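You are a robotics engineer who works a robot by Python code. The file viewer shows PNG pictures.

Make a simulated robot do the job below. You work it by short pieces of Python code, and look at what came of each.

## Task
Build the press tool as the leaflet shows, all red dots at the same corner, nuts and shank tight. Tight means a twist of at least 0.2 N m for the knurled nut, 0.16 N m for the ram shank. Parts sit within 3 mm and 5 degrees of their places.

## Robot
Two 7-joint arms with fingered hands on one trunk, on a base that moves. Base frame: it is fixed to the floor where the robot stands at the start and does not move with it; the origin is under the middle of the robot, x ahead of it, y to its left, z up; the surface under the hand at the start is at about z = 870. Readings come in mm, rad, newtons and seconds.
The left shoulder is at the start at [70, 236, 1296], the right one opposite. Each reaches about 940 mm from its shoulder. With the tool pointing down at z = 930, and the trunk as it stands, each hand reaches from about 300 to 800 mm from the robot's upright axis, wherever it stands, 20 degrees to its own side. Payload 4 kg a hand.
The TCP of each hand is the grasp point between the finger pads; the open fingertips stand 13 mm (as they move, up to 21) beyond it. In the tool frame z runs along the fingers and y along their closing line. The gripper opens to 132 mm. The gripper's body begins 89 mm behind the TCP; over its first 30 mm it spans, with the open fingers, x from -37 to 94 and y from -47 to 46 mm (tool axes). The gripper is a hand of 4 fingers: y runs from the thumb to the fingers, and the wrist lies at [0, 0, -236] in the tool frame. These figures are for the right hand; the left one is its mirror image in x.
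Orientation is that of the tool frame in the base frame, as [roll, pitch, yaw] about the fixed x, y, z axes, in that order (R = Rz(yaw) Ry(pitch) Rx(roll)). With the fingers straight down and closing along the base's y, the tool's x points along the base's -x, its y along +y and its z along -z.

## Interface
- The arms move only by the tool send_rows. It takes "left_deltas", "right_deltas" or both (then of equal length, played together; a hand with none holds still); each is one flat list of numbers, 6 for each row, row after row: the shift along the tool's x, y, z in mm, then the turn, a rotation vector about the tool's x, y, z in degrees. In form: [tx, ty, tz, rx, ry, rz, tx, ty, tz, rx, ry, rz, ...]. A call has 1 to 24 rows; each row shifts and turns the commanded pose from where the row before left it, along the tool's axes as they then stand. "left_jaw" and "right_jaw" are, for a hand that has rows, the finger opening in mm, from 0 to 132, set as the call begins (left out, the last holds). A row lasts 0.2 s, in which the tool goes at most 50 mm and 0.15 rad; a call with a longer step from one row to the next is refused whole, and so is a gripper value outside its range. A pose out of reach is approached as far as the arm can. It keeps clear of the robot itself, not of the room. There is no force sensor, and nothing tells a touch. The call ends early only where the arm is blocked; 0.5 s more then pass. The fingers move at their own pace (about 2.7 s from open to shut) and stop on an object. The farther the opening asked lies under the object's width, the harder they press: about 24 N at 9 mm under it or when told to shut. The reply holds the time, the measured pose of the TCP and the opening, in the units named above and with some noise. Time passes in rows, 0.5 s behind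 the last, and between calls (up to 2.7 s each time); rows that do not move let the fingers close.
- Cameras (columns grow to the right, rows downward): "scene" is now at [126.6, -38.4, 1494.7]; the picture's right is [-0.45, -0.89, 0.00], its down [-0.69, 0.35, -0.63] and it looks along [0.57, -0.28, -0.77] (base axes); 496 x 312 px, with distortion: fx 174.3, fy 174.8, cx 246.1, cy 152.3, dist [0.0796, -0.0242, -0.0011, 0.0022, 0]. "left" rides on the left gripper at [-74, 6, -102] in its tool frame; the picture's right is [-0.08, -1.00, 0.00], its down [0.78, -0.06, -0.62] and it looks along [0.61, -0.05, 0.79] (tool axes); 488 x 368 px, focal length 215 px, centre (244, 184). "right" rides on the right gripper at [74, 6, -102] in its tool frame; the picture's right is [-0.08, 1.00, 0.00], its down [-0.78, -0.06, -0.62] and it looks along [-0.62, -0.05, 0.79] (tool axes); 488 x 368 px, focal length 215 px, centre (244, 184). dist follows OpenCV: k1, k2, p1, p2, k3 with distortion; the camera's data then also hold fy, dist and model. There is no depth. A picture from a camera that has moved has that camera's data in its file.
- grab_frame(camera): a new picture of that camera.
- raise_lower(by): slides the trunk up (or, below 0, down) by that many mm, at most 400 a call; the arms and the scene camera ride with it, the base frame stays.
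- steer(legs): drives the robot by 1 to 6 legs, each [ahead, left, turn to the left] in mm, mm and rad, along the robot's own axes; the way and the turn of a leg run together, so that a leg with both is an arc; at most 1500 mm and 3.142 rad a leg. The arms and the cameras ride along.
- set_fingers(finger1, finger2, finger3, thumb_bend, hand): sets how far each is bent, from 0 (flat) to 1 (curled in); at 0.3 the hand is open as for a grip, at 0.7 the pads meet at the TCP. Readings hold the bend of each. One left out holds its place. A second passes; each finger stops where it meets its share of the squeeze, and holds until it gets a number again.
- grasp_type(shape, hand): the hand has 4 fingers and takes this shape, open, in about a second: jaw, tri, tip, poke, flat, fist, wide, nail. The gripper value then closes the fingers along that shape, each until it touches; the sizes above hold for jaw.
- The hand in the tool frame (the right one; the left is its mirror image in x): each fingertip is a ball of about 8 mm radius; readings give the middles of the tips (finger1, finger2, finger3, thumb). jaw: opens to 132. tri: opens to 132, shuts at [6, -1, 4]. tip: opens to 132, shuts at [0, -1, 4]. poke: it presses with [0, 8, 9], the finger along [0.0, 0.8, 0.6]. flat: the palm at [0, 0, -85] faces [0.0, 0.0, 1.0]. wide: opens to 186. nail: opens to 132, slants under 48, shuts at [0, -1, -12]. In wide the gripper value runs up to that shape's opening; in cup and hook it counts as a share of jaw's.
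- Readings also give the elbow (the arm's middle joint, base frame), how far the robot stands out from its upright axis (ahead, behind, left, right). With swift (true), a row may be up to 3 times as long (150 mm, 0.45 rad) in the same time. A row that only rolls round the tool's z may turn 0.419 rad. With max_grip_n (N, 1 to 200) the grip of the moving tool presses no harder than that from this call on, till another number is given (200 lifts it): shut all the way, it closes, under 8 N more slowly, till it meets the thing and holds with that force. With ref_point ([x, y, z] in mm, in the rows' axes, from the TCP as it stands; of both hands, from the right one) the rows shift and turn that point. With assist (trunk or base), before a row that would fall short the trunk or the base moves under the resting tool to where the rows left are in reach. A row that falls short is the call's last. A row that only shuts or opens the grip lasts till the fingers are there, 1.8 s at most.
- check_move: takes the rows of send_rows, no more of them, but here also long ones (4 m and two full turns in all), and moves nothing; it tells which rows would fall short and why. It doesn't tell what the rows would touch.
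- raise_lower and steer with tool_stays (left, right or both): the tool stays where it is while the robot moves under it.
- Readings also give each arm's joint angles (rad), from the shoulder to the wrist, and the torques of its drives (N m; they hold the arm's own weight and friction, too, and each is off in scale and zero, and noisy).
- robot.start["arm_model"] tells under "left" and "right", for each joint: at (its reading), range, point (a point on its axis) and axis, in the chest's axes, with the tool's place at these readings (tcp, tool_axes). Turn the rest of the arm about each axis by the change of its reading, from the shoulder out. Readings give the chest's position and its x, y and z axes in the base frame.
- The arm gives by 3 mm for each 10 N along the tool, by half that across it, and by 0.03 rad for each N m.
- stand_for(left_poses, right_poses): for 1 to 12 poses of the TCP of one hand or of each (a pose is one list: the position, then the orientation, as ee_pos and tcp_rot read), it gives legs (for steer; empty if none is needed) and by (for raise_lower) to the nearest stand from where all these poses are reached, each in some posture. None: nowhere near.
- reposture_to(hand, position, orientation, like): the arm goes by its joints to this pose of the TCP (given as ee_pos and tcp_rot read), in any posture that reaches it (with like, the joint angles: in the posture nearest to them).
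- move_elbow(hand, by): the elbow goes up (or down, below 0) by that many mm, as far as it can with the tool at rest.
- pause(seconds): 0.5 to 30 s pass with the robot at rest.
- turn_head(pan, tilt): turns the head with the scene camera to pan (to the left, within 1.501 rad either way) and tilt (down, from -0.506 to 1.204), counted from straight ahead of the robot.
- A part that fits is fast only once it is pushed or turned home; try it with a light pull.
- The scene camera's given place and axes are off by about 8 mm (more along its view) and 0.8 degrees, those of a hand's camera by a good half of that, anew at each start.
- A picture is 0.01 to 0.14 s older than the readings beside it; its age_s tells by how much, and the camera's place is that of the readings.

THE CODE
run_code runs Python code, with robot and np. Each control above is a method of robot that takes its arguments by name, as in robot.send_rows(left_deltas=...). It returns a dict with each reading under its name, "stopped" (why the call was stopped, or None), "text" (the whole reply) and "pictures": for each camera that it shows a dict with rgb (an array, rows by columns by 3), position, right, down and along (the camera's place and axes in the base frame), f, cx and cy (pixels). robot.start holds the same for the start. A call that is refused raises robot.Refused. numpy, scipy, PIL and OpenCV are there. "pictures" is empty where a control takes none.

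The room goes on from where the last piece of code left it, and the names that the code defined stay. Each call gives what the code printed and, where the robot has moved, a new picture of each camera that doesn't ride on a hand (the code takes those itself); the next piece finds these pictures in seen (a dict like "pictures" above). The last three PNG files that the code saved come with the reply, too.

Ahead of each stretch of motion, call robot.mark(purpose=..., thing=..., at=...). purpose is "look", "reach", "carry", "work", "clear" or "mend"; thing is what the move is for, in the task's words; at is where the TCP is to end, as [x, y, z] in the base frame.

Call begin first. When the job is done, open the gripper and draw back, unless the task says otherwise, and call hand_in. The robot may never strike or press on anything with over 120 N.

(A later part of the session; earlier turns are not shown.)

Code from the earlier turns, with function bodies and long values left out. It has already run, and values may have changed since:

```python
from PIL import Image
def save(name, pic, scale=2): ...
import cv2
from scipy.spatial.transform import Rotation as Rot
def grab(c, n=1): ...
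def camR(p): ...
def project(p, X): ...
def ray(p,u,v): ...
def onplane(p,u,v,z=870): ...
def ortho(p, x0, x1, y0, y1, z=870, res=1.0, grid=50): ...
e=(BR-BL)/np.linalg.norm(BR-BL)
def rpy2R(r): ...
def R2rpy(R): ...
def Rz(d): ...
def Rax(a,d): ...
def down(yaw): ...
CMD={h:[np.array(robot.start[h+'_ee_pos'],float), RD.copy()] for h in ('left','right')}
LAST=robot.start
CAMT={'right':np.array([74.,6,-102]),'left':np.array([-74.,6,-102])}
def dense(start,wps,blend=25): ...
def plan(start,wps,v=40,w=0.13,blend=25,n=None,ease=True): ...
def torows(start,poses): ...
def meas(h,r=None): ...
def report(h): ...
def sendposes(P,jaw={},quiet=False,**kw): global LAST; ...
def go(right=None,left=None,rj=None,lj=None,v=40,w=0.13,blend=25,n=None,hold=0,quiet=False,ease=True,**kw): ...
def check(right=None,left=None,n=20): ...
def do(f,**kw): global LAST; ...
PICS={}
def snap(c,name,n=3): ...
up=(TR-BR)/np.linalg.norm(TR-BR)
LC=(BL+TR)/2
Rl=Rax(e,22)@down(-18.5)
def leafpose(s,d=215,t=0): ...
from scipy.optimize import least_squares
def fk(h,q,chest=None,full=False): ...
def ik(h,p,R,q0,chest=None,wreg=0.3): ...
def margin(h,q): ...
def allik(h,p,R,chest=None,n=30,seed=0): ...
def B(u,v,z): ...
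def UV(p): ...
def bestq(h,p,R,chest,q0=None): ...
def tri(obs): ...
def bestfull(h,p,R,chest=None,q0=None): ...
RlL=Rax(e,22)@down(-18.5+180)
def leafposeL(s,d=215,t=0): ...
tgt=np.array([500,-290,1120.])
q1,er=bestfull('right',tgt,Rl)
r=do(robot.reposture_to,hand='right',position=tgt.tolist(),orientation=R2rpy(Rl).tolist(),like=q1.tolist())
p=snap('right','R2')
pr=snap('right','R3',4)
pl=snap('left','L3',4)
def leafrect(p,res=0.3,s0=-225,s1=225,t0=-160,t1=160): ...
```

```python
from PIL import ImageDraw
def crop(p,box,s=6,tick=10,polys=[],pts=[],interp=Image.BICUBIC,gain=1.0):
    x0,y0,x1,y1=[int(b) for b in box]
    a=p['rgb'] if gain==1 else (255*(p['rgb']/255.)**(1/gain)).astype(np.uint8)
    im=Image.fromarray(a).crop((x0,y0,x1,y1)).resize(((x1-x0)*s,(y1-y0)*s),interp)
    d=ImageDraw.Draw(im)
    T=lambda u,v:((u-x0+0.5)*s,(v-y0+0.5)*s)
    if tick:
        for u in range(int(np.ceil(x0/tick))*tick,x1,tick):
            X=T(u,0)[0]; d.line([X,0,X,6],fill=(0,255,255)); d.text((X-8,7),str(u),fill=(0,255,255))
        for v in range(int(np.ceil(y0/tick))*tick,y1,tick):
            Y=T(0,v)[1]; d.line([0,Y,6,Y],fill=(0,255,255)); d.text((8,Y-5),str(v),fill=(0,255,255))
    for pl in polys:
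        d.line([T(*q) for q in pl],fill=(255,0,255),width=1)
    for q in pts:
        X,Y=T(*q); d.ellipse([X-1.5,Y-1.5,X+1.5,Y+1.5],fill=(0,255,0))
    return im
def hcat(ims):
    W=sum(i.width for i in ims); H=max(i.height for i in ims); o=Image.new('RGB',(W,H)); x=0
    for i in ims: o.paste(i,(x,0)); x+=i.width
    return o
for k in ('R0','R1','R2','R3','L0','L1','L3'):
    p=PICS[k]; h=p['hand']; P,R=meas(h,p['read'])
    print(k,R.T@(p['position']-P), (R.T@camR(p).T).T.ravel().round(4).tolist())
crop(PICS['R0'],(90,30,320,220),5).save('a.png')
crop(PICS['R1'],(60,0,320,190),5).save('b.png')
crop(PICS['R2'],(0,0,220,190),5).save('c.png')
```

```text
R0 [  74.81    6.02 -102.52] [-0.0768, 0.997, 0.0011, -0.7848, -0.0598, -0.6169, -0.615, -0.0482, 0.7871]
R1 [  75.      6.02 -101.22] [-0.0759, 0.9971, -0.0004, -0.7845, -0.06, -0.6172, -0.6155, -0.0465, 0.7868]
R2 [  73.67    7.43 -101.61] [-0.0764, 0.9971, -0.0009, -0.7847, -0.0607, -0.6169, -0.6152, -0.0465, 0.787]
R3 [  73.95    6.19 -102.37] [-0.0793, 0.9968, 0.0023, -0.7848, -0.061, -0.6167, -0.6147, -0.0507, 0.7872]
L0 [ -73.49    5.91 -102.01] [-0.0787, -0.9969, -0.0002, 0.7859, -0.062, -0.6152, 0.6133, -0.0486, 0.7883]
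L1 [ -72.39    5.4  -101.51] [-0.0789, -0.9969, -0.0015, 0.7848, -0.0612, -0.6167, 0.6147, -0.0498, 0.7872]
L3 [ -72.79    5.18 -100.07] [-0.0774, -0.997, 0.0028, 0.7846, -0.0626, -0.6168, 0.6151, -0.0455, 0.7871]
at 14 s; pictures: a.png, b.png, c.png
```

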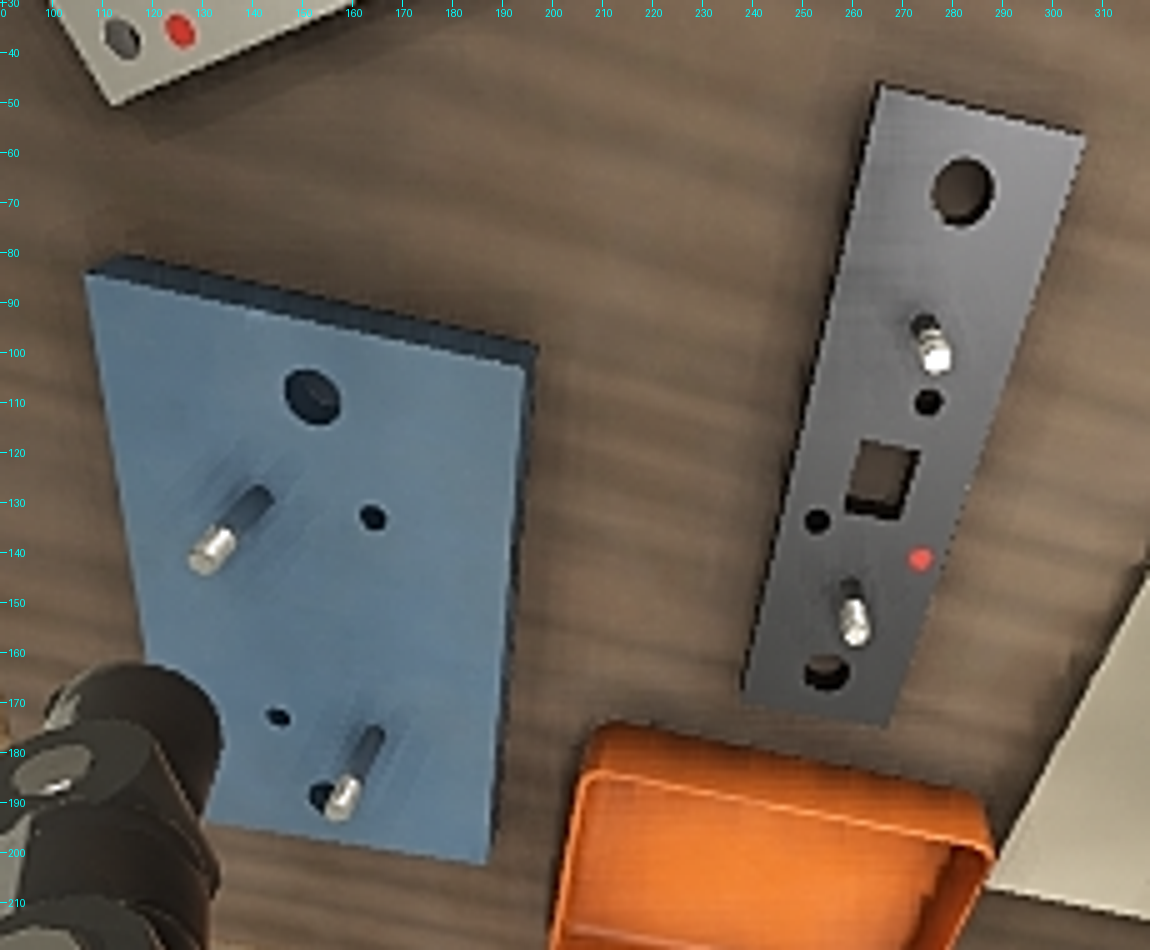

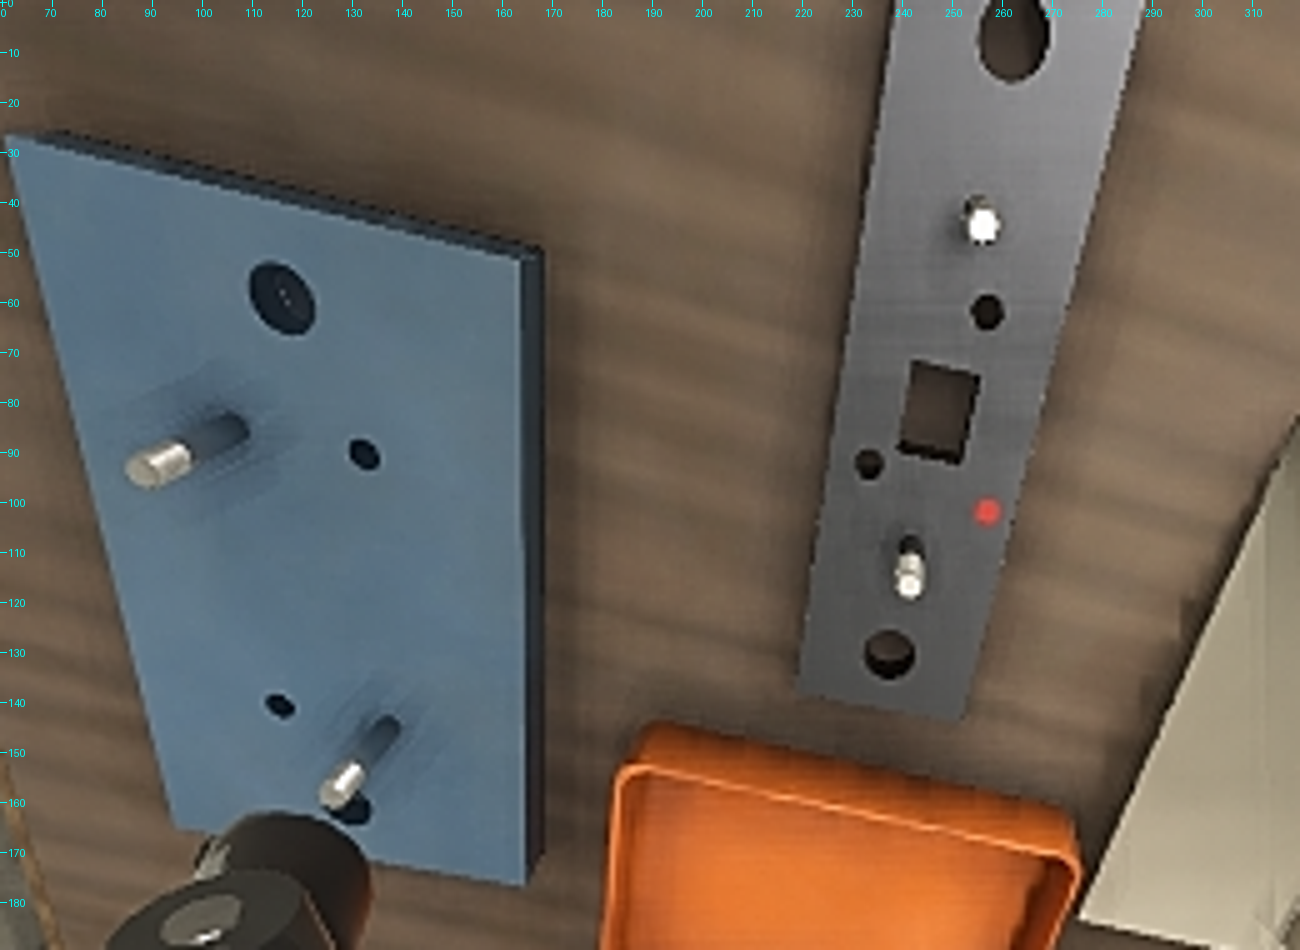

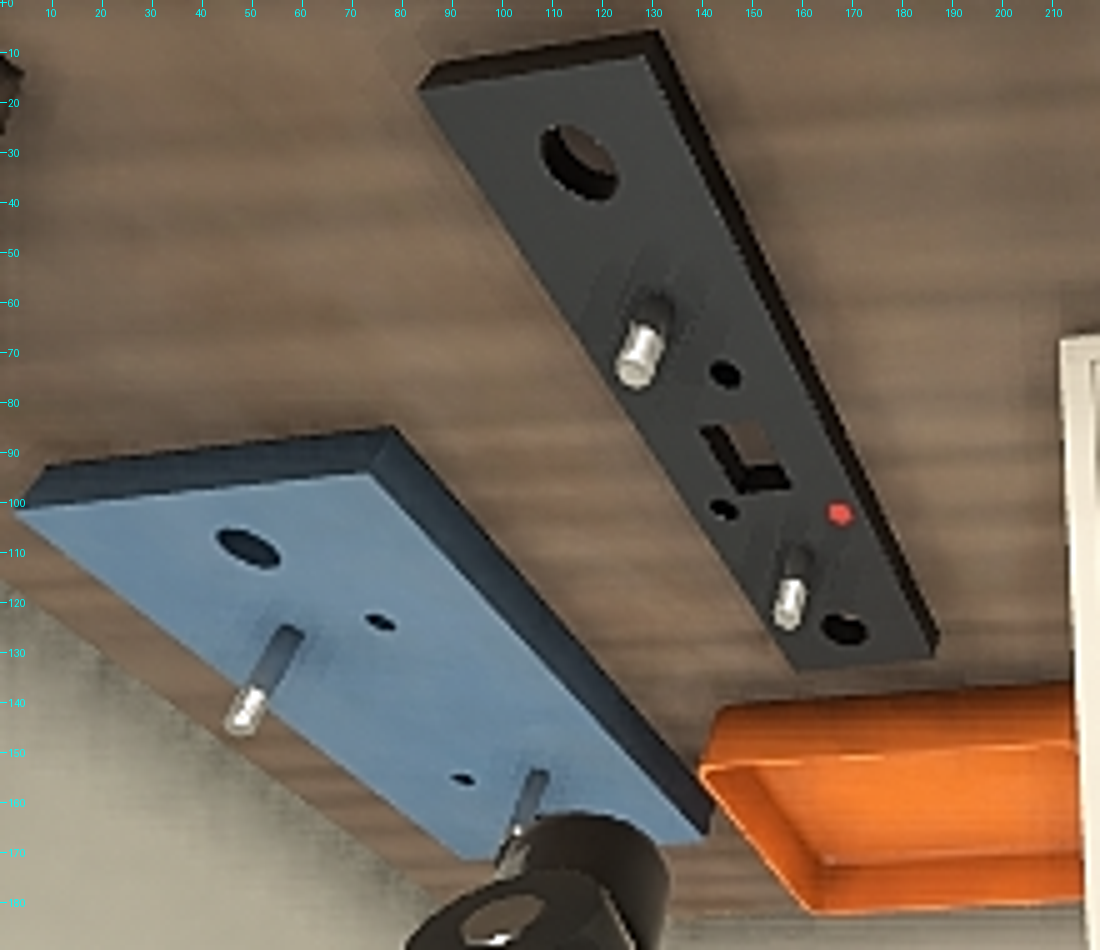

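```python
OBS={}
def addobs(pic,org,s,**pts):
    for k,(X,Y) in pts.items(): OBS.setdefault(k,{})[pic]=(org[0]+X/s-0.5,org[1]+Y/s-0.5)
addobs('R0',(90,30),5,bA=(86,274),bB=(525,371),bC=(487,864),bAb=(126,254),bBb=(539,345),bP1=(312,397),bd1=(373,517),bd2=(278,717),bs1=(204,561),bs2=(338,809),hP1=(963,192),hP2=(827,672),hp1=(928,401),hp2=(817,520),hdot=(920,559),hA=(879,84),hB=(1086,134),hC=(888,726),hD=(743,697))
addobs('R1',(60,0),5,bA=(3,134),bB=(520,260),bC=(526,885),bD=(175,828),bBb=(545,250),bP1=(282,298),bd1=(365,454),bd2=(279,705),bs1=(144,471),bs2=(334,795),hP2=(889,654),hp1=(987,312),hp2=(869,463),hdot=(987,512),hC=(963,720),hD=(797,693))
addobs('R2',(0,0),5,bA=(12,511),bB=(369,473),bC=(706,841),bD=(460,860),bAb=(50,465),bBb=(393,425),bP1=(248,549),bd1=(380,622),bd2=(462,779),bs1=(239,726),hP1=(579,162),hP2=(844,630),hp1=(725,374),hp2=(723,509),hdot=(840,514),hA=(418,92),hB=(645,55),hC=(936,657),hD=(797,671))
DEL={'right':np.zeros(6),'left':np.zeros(6),'scene':np.zeros(6)}
PD={}
def cam(name,dl=None,pd=None):
    p=PICS[name]; d=DEL[p['hand']] if dl is None else dl
    pd=PD.get(name,np.zeros(6)) if pd is None else pd
    R=camR(p).T; o=np.array(p['position'])+R@d[:3]+pd[:3]
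    R=Rot.from_rotvec(pd[3:]).as_matrix()@R@Rot.from_rotvec(d[3:]).as_matrix()
    q=dict(p); q.update(position=o,right=R[:,0],down=R[:,1],along=R[:,2]); return q
def BA(keys=None,extra=None,verbose=True,spx=0.35):
    keys=[k for k in (keys or OBS) if len(OBS[k])>=2]
    names=sorted({n for k in keys for n in OBS[k]}); hands=sorted({PICS[n]['hand'] for n in names})
    X0=[tri([(cam(n),*uv) for n,uv in OBS[k].items()])[0] for k in keys]
    x0=np.r_[np.concatenate([DEL[h] for h in hands]),np.zeros(6*len(names)),np.ravel(X0)]
    nh=6*len(hands); nn=6*len(names)
    idx={n:[i for i,k in enumerate(keys) if n in OBS[k]] for n in names}
    uvs={n:np.array([OBS[keys[i]][n] for i in idx[n]]) for n in names}
    def f(x):
        D={h:x[6*i:6*i+6] for i,h in enumerate(hands)}; X=x[nh+nn:].reshape(-1,3); out=[]
        for j,n in enumerate(names):
            pd=x[nh+6*j:nh+6*j+6]
            out.append(((project(cam(n,D[PICS[n]['hand']],pd),X[idx[n]])-uvs[n])/spx).ravel())
            out.append(pd/np.array([.7,.7,.7,.0015,.0015,.0015]))
        for h in hands: out.append(D[h]/(np.array([3,3,4,.005,.005,.005])*(2 if h=='scene' else 1)))
        if extra: out.append(np.array(extra(dict(zip(keys,X)))))
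        return np.concatenate(out)
    s=least_squares(f,x0,x_scale='jac',loss='soft_l1',f_scale=2.0)
    cov=np.linalg.inv(s.jac.T@s.jac); sd=np.sqrt(np.diag(cov))
    for i,h in enumerate(hands):
        DEL[h]=s.x[6*i:6*i+6]; print(h,DEL[h][:3],np.degrees(DEL[h][3:]),'sd',sd[6*i:6*i+3],np.degrees(sd[6*i+3:6*i+6]))
    for j,n in enumerate(names):
        PD[n]=s.x[nh+6*j:nh+6*j+6]
    X=dict(zip(keys,s.x[nh+nn:].reshape(-1,3)))
    if verbose:
        for n in names: print(n,PD[n][:3],np.degrees(PD[n][3:]))
        for k in keys: print(k,X[k],UV(X[k]),'res',np.round(max(np.linalg.norm(project(cam(n),X[k])[0]-uv) for n,uv in OBS[k].items()),2))
    return X
def flat(X):
    o=[]
    for g in (['bA','bB','bC','bD','bP1','bd1','bd2'],['hP1','hP2','hp1','hp2','hdot','hA','hB','hC','hD'],['bAb','bBb']):
        z=np.array([X[k][2] for k in g]); o+=list((z-z.mean())/0.1)
    return o
X=BA(extra=flat)
for a,b in (('bA','bB'),('bB','bC'),('bC','bD'),('bD','bA'),('bd1','bd2'),('bs1','bs2'),('hP1','hP2'),('hA','hB'),('hB','hC')): print(a,b,np.linalg.norm(X[a]-X[b]).round(1))
```

```text
right [-0.93  2.53  1.3 ] [-0.09  0.01 -0.12] sd [2.78 2.54 3.15] [0.18 0.21 0.21]
R0 [-0.08  0.35 -0.08] [ 0.04 -0.01 -0.03]
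R1 [ 0.27 -0.33 -0.17] [-0.02 -0.01 -0.01]
R2 [-0.19 -0.02  0.25] [-0.03  0.03  0.03]
bA [ 472.64 -682.02  901.1 ] [ 664.62 -496.81  901.1 ] res 0.21
bB [ 506.95 -568.01  901.11] [ 660.99 -377.8   901.11] res 0.47
bC [ 697.54 -625.35  901.1 ] [ 859.92 -371.7   901.1 ] res 0.2
bAb [ 472.76 -681.52  878.9 ] [ 664.58 -496.29  878.9 ] res 0.11
bBb [ 506.67 -567.87  878.9 ] [ 660.68 -377.76  878.9 ] res 0.4
bP1 [ 510.3 -631.6  901.1] [ 684.34 -437.04  901.1 ] res 0.19
bd1 [ 548.53 -625.27  901.1 ] [ 718.58 -418.91  901.1 ] res 0.19
bd2 [ 621.05 -682.87  901.1 ] [ 805.63 -450.52  901.1 ] res 0.06
bs1 [ 538.99 -657.78  944.38] [ 719.86 -452.77  944.38] res 0.19
bs2 [ 632.23 -651.36  941.9 ] [ 806.24 -417.08  941.9 ] res 0.0
hP1 [ 471.99 -442.64  892.88] [ 588.05 -270.01  892.88] res 0.38
hP2 [ 622.21 -485.97  892.88] [ 744.25 -263.42  892.88] res 0.14
hp1 [ 528.07 -451.18  892.88] [ 643.95 -260.31  892.88] res 0.15
hp2 [ 563.7  -486.42  892.89] [ 688.92 -282.42  892.89] res 0.19
hdot [ 580.14 -453.14  892.88] [ 693.94 -245.64  892.88] res 0.12
hA [ 446.61 -464.41  892.88] [ 570.89 -298.7   892.88] res 0.45
hB [ 461.6  -410.67  892.87] [ 568.05 -242.99  892.87] res 0.29
hC [ 647.54 -463.82  892.88] [ 761.25 -234.39  892.88] res 0.27
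hD [ 632.5  -517.01  892.88] [ 763.86 -289.59  892.88] res 0.85
bD [ 663.48 -740.16  901.11] [ 864.05 -491.39  901.11] res 0.48
bA bB 119.1
bB bC 199.0
bC bD 119.8
bD bA 199.5
bd1 bd2 92.6
bs1 bs2 93.5
hP1 hP2 156.3
hA hB 55.8
hB hC 193.4
at 14 s; pictures: none, as the robot has not moved
```

```python
bc=(X['bA']+X['bB']+X['bC']+X['bD'])/4
d=(X['bC']+X['bD']-X['bA']-X['bB']); byaw=np.degrees(np.arctan2(d[1],d[0])); print(bc,UV(bc),byaw)
Rg=down(byaw)
def track(h,poses,q=None,every=3):
    q=np.array(LAST[h+'_joint angles']) if q is None else q
    for i,(p,R) in enumerate(poses):
        q,er=ik(h,p,R,q,None,2.0)
        if i%every==0 or i==len(poses)-1:
            P,Q,pts,_=fk(h,q,None,True); print(i,UV(p).round(),'err %.1f'%er,q,'m %.2f'%margin(h,q).min(),'elbow',UV(pts[3]).round())
    return q
hov=np.r_[bc[:2],985]
wr=[(B(650,-280,1030),down(byaw)),(hov,Rg),(np.r_[bc[:2],895],Rg)]
track('right',plan(CMD['right'],wr))
check(right=wr)
RlookL=Rz(-40)@Rax(e,15)@down(161.5)
wl=[(B(620,320,1070),Rz(-10)@RlL),(B(690,410,1080),RlookL)]
track('left',plan(CMD['left'],wl))
check(left=wl)
```

```text
[ 585.15 -653.89  901.1 ] [ 762.39 -434.42  901.1 ] -16.843893317685957
0 [ 650.  -94. 1025.] err 0.0 [ 2.14  0.97 -2.21  2.13 -1.22 -0.16  1.4 ] m 0.24 elbow [ 464. -353. 1397.]
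3 [ 650. -205. 1028.] err 0.0 [ 2.24  1.2  -2.27  1.94 -1.35  0.07  0.98] m 0.11 elbow [ 417. -414. 1371.]
6 [ 676. -315. 1020.] err 0.0 [ 2.23  1.23 -2.35  1.55 -1.43  0.21  0.55] m 0.03 elbow [ 412. -420. 1364.]
9 [ 743. -407.  993.] err 0.0 [ 2.03  1.05 -2.45  0.99 -1.29  0.44  0.2 ] m 0.12 elbow [ 459. -375. 1358.]
12 [ 762. -434.  907.] err 0.0 [ 1.7   0.94 -2.46  0.71 -1.05  0.63  0.2 ] m 0.10 elbow [ 491. -340. 1300.]
13 [ 762. -434.  895.] err 0.0 [ 1.67  0.93 -2.46  0.69 -1.03  0.63  0.21] m 0.11 elbow [ 492. -338. 1293.]
every row is in reach
right fingertips at the last pose, as now bent (base frame): [[585.0, -576.0, 890.0], [607.0, -582.0, 890.0], [629.0, -589.0, 890.0], [564.0, -725.0, 891.0]]
0 [ 647.  191. 1030.] err 0.0 [ 1.78  0.14 -1.78  1.52 -1.21 -0.11  1.04] m 0.26 elbow [ 364.  418. 1363.]
3 [ 626.  291. 1061.] err 0.0 [ 1.84  0.44 -1.78  1.67 -1.18 -0.03  0.79] m 0.29 elbow [ 309.  504. 1378.]
6 [ 658.  369. 1075.] err 0.0 [ 1.89  0.46 -1.87  1.36 -1.15  0.25  0.19] m 0.32 elbow [ 301.  510. 1387.]
9 [ 690.  410. 1080.] err 0.0 [ 1.9   0.29 -2.06  0.96 -1.15  0.57 -0.25] m 0.31 elbow [ 333.  463. 1393.]
every row is in reach
left fingertips at the last pose, as now bent (base frame): [[709.0, 150.0, 1069.0], [721.0, 131.0, 1075.0], [732.0, 112.0, 1081.0], [849.0, 210.0, 1076.0]]
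at 14 s; pictures: scene
```

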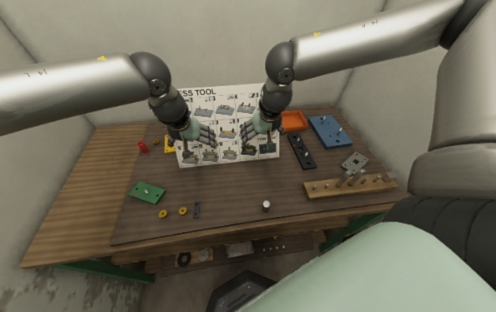

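```python
robot.mark(purpose='reach',thing='base plate',at=hov.round().tolist())
go(right=wr[:2],left=wl,blend=50)
pr=snap('right','R4',4); pl=snap('left','L4',4); snap('scene','S4',4)
save('a.png',pr,3); Image.fromarray(pl['rgb'][::-1,::-1]).resize((488*3,368*3),Image.LANCZOS).save('b.png'); save('c.png',PICS['S4'],3)
```

```text
right t=17.3 pos [ 586.  -654.8  984.9] err [ 0.8 -0.9 -0.1] roterr [ 0.02 -0.25 -0.21] w 132.1 q [ 1.9   0.97 -2.46  0.75 -1.26  0.57  0.09] tau [15.26, -7.29, 6.3, -3.42, 0.09, -0.1, 0.03]
left t=17.3 pos [ 783.7  170.8 1080.8] err [-0.7  0.9  0.8] roterr [ 0.18  0.13 -0.06] w 132.0 q [ 1.89  0.3  -2.    0.96 -1.2   0.52 -0.28] tau [22.6, 0.41, 6.93, -3.45, 0.7, -0.05, 0.15]
at 17 s; pictures: scene, a.png, b.png, c.png
```

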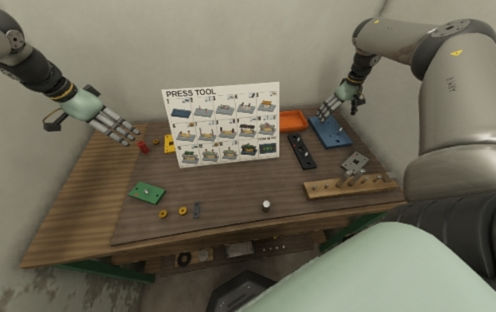

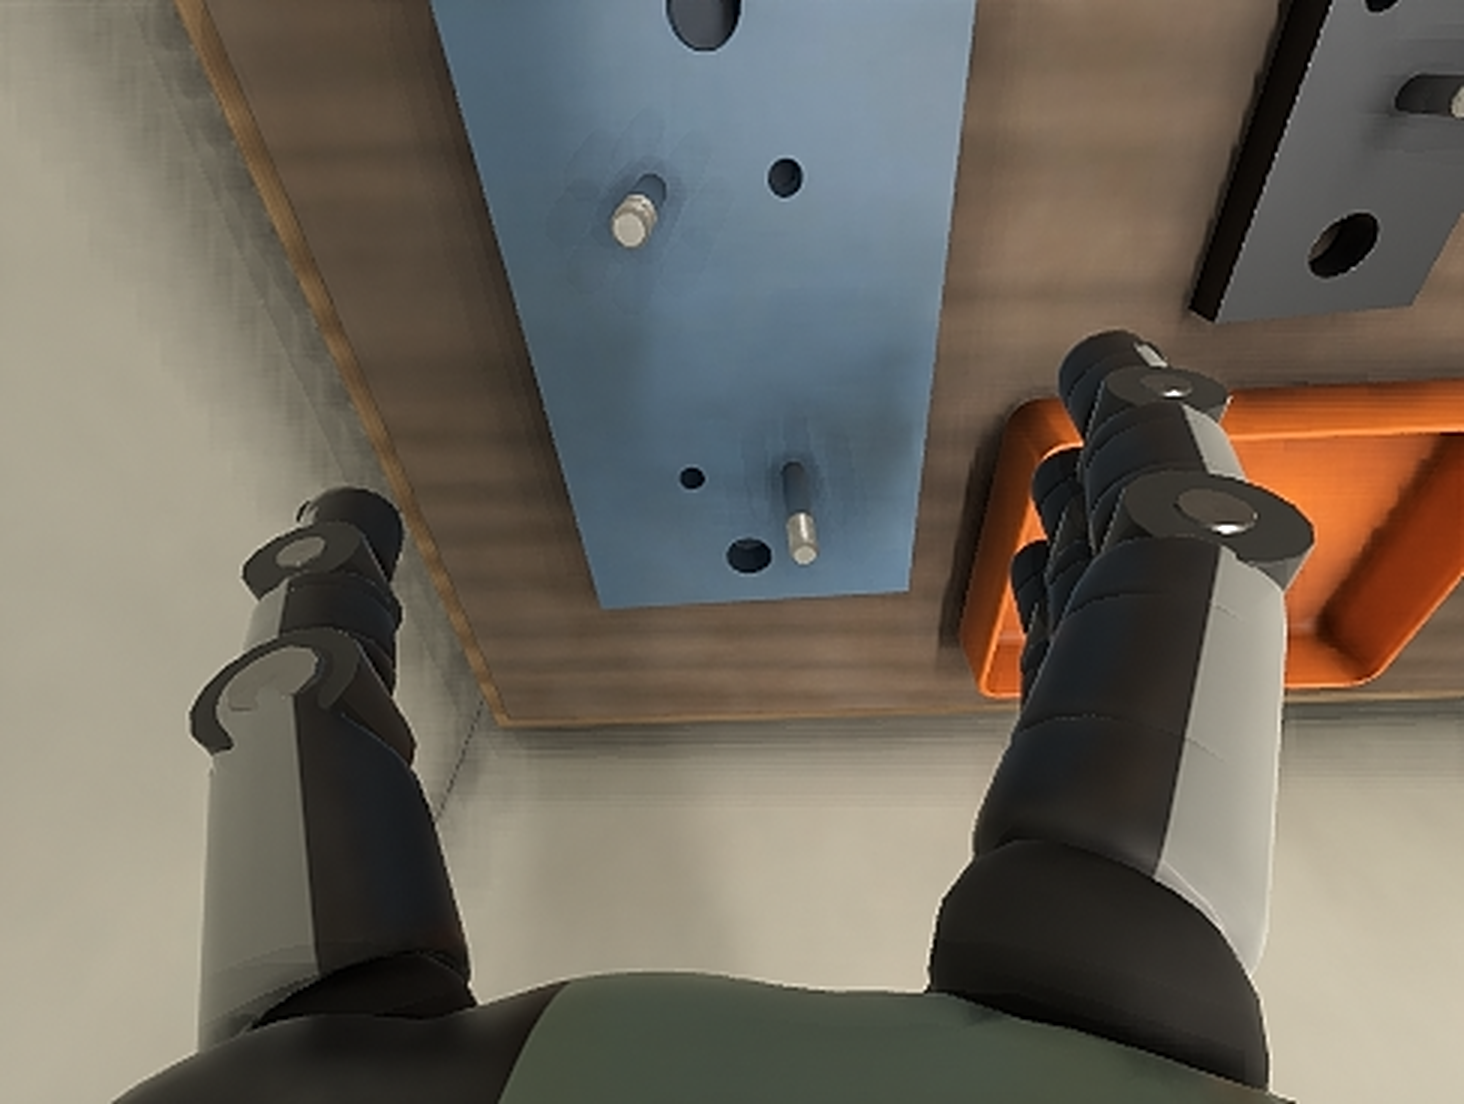

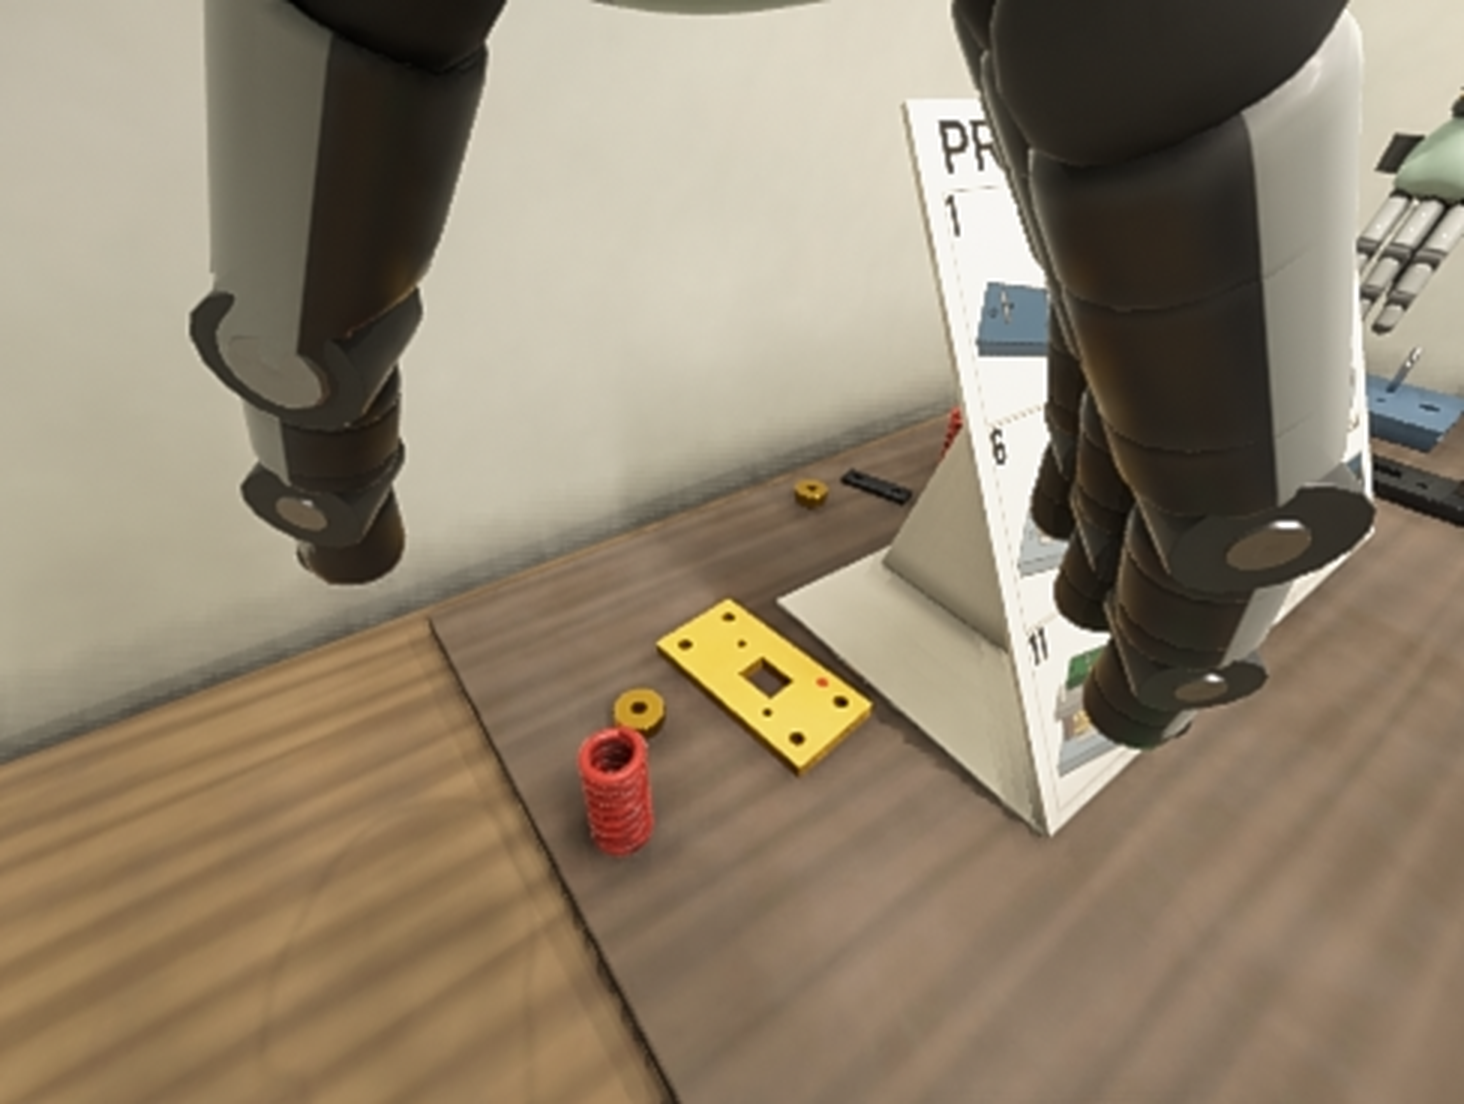

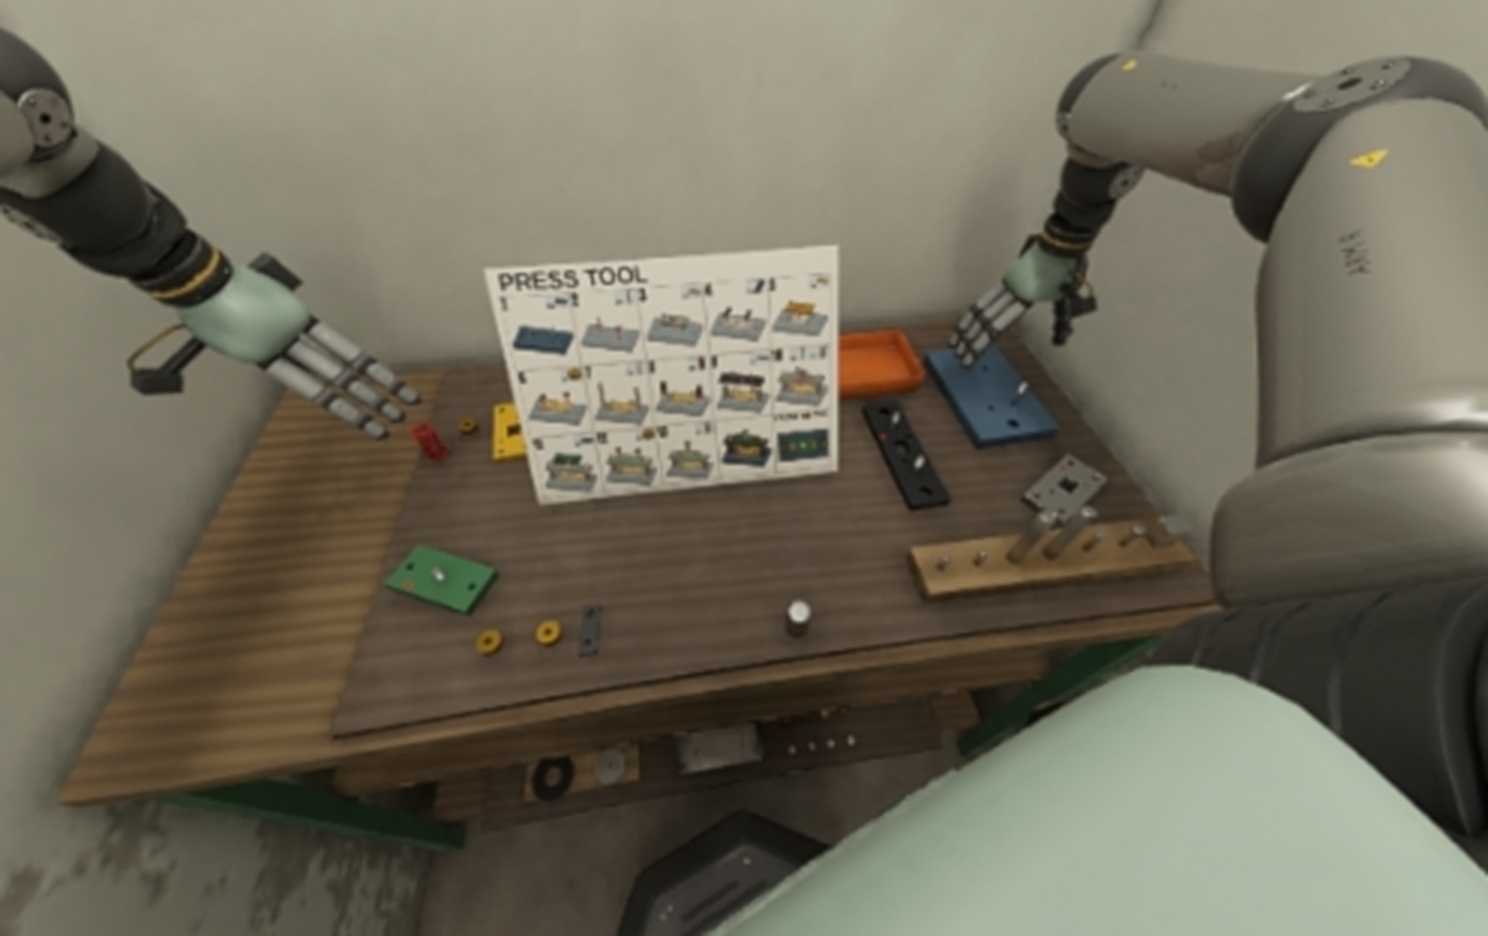

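```python
def fl(X_,Y_,s=3): return (487.5-X_/s,367.5-Y_/s)
c=cam('L4')
for k,(a,b,z) in dict(nut=(812,487,890),s1=(848,477,882),s2=(906,495,882),spring_top=(957,410,935),nut2=(640,707,890),spr2top=(612,752,935),spr2bot=(620,838,878),footL=(777,601,882),footF=(1048,835,878),wedge=(884,563,882),yA=(657,646,888),yB=(728,599,888),yC=(872,706,888),yD=(800,765,888),matc=(430,618,878),back=(930,415,876)).items():
    print(k,UV(onplane(c,*fl(a,b),z)).round())
print('foot right',UV(onplane(cam('R0'),865/3,625/3,882)),UV(onplane(cam('R0'),972/3,644/3,882)))
addobs('R4',(0,0),3,bC=(908,591),bD=(603,608),bd1=(785,177),bd2=(692,478),bs1=(628,229),bs2=(804,553),hP2=(1343,245),hD=(1215,321),hC=(1412,304))
X=BA(extra=flat)
def cropf(p,box,s=6,**k):
    return crop(p,box,s,**k).rotate(180)
cropf(PICS['L4'],(150,150,250,240),10).save('a.png')
```

```text
nut [927. 153. 890.]
s1 [932. 108. 882.]
s2 [885.  88. 882.]
spring_top [899.  26. 935.]
nut2 [813. 374. 890.]
spr2top [765. 410. 935.]
spr2bot [762. 414. 878.]
footL [843. 256. 882.]
footF [650. 252. 878.]
wedge [832. 169. 882.]
yA [847. 343. 888.]
yB [857. 286. 888.]
yC [745. 272. 888.]
yD [739. 327. 888.]
matc [957. 443. 878.]
back [982. -58. 876.]
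foot right [ 843.06 -159.1   882.  ] [842.14 -74.8  882.  ]
right [-0.3   2.63  1.42] [-0.06 -0.04 -0.08] sd [2.29 2.21 2.71] [0.16 0.15 0.18]
R0 [-0.15  0.43  0.02] [ 0.04 -0.01 -0.01]
R1 [ 0.23 -0.39 -0.13] [-0.01 -0.    0.01]
R2 [-0.23 -0.11  0.26] [-0.05  0.03  0.03]
R4 [ 0.15  0.07 -0.16] [-0.   -0.01 -0.05]
bA [ 472.42 -681.23  901.48] [ 664.16 -496.13  901.48] res 0.25
bB [ 506.77 -567.34  901.48] [ 660.6  -377.23  901.48] res 0.47
bC [ 697.1  -624.72  901.48] [ 859.31 -371.24  901.48] res 0.17
bAb [ 472.54 -680.87  879.11] [ 664.17 -495.74  879.11] res 0.09
bBb [ 506.51 -567.28  879.12] [ 660.33 -377.25  879.12] res 0.41
bP1 [ 510.07 -630.86  901.48] [ 683.88 -436.42  901.48] res 0.19
bd1 [ 548.28 -624.62  901.47] [ 718.14 -418.38  901.47] res 0.22
bd2 [ 620.57 -681.92  901.48] [ 804.88 -449.77  901.48] res 0.15
bs1 [ 538.9  -657.7   943.97] [ 719.74 -452.71  943.97] res 0.33
bs2 [ 631.12 -649.61  944.17] [ 804.63 -415.78  944.17] res 0.39
hP1 [ 471.95 -442.11  893.1 ] [ 587.85 -269.51  893.1 ] res 0.38
hP2 [ 621.79 -485.26  893.11] [ 743.63 -262.88  893.11] res 0.25
hp1 [ 527.97 -450.68  893.09] [ 643.69 -259.86  893.09] res 0.15
hp2 [ 563.54 -485.91  893.1 ] [ 688.61 -281.99  893.1 ] res 0.19
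hdot [ 579.99 -452.67  893.1 ] [ 693.65 -245.24  893.1 ] res 0.13
hA [ 446.57 -463.85  893.09] [ 570.68 -298.18  893.09] res 0.45
hB [ 461.59 -410.16  893.09] [ 567.88 -242.5   893.09] res 0.3
hC [ 647.39 -463.42  893.09] [ 760.98 -234.05  893.09] res 0.27
hD [ 632.06 -516.73  893.07] [ 763.36 -289.47  893.07] res 0.78
bD [ 662.59 -738.61  901.49] [ 862.71 -490.2   901.49] res 0.54
at 17 s; pictures: a.png
```

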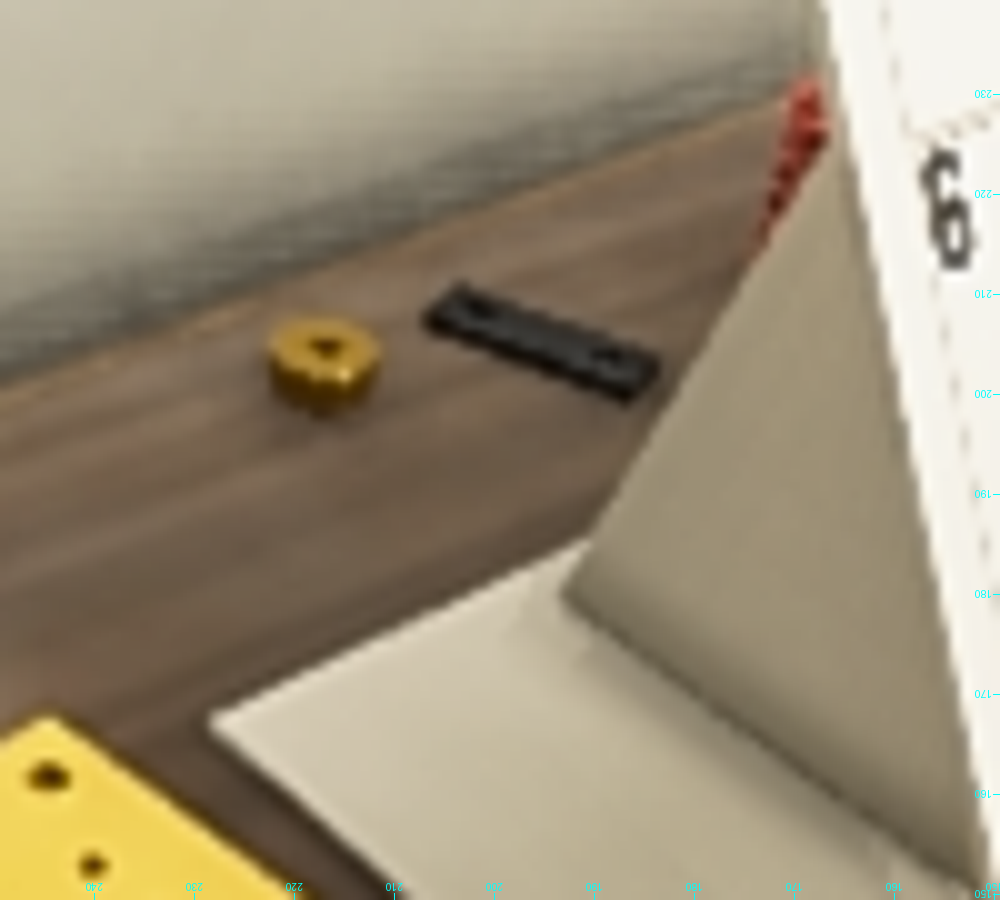

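```python
def circ(c,r,n=40,ax=(np.array([1.,0,0]),np.array([0,1.,0]))):
    t=np.linspace(0,2*np.pi,n+1); return np.array(c)+r*(np.outer(np.cos(t),ax[0])+np.outer(np.sin(t),ax[1]))
def mount(h):
    sg=1 if h=='right' else -1
    R=np.array([[-0.0775,0.997*sg,0],[-0.7847*sg,-0.0610,-0.6168],[-0.615*sg,-0.0478,0.7871]])
    U,_,Vt=np.linalg.svd(R); return (U@Vt).T,np.array([74.*sg,6,-102])
def toolpose(name):
    p=PICS[name]; Rm,tm=mount(p['hand']); pd=PD.get(name,np.zeros(6))
    R=Rot.from_rotvec(pd[3:]).as_matrix()@camR(p).T@Rm.T
    return np.array(p['position'])+pd[:3]-R@tm,R
def tipcircles(name,r=8):
    c=cam(name); P,R=toolpose(name); h=PICS[name]['hand']; out=[]
    for t in PICS[name]['read'][h+'_fingertips']:
        C=P+R@np.array(t); w=C-c['position']; w/=np.linalg.norm(w); a=np.cross(w,[0,0,1.]); a/=np.linalg.norm(a)
        out.append(project(c,circ(C,r,ax=(a,np.cross(w,a)))))
    return out
hcat([crop(PICS['R4'],(60,140,160,260),6,polys=tipcircles('R4'),gain=1.6),crop(PICS['R4'],(320,95,440,215),6,polys=tipcircles('R4'),gain=1.6)]).save('a.png')
hcat([crop(PICS['L4'],(50,100,170,220),6,polys=tipcircles('L4'),gain=1.6),crop(PICS['L4'],(335,150,435,270),6,polys=tipcircles('L4'),gain=1.6)]).save('b.png')
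crop(PICS['L4'],(0,200,70,340),8).rotate(180).save('c.png')
for k in ('R3','R4','L3','L4'): print(k,toolpose(k)[0]-PICS[k]['cmd'][0],np.degrees(Rot.from_matrix(toolpose(k)[1]@PICS[k]['cmd'][1].T).as_rotvec()))
```

```text
R3 [ 0.78 -0.01 -0.59] [-0.17  0.13 -0.01]
R4 [ 1.01  0.75 -0.34] [ 0.   -0.1  -0.11]
L3 [-0.09  0.72 -0.86] [ 0.28  0.14 -0.21]
L4 [-0.22 -0.45 -1.05] [ 0.12  0.22 -0.01]
at 17 s; pictures: a.png, b.png, c.png
```

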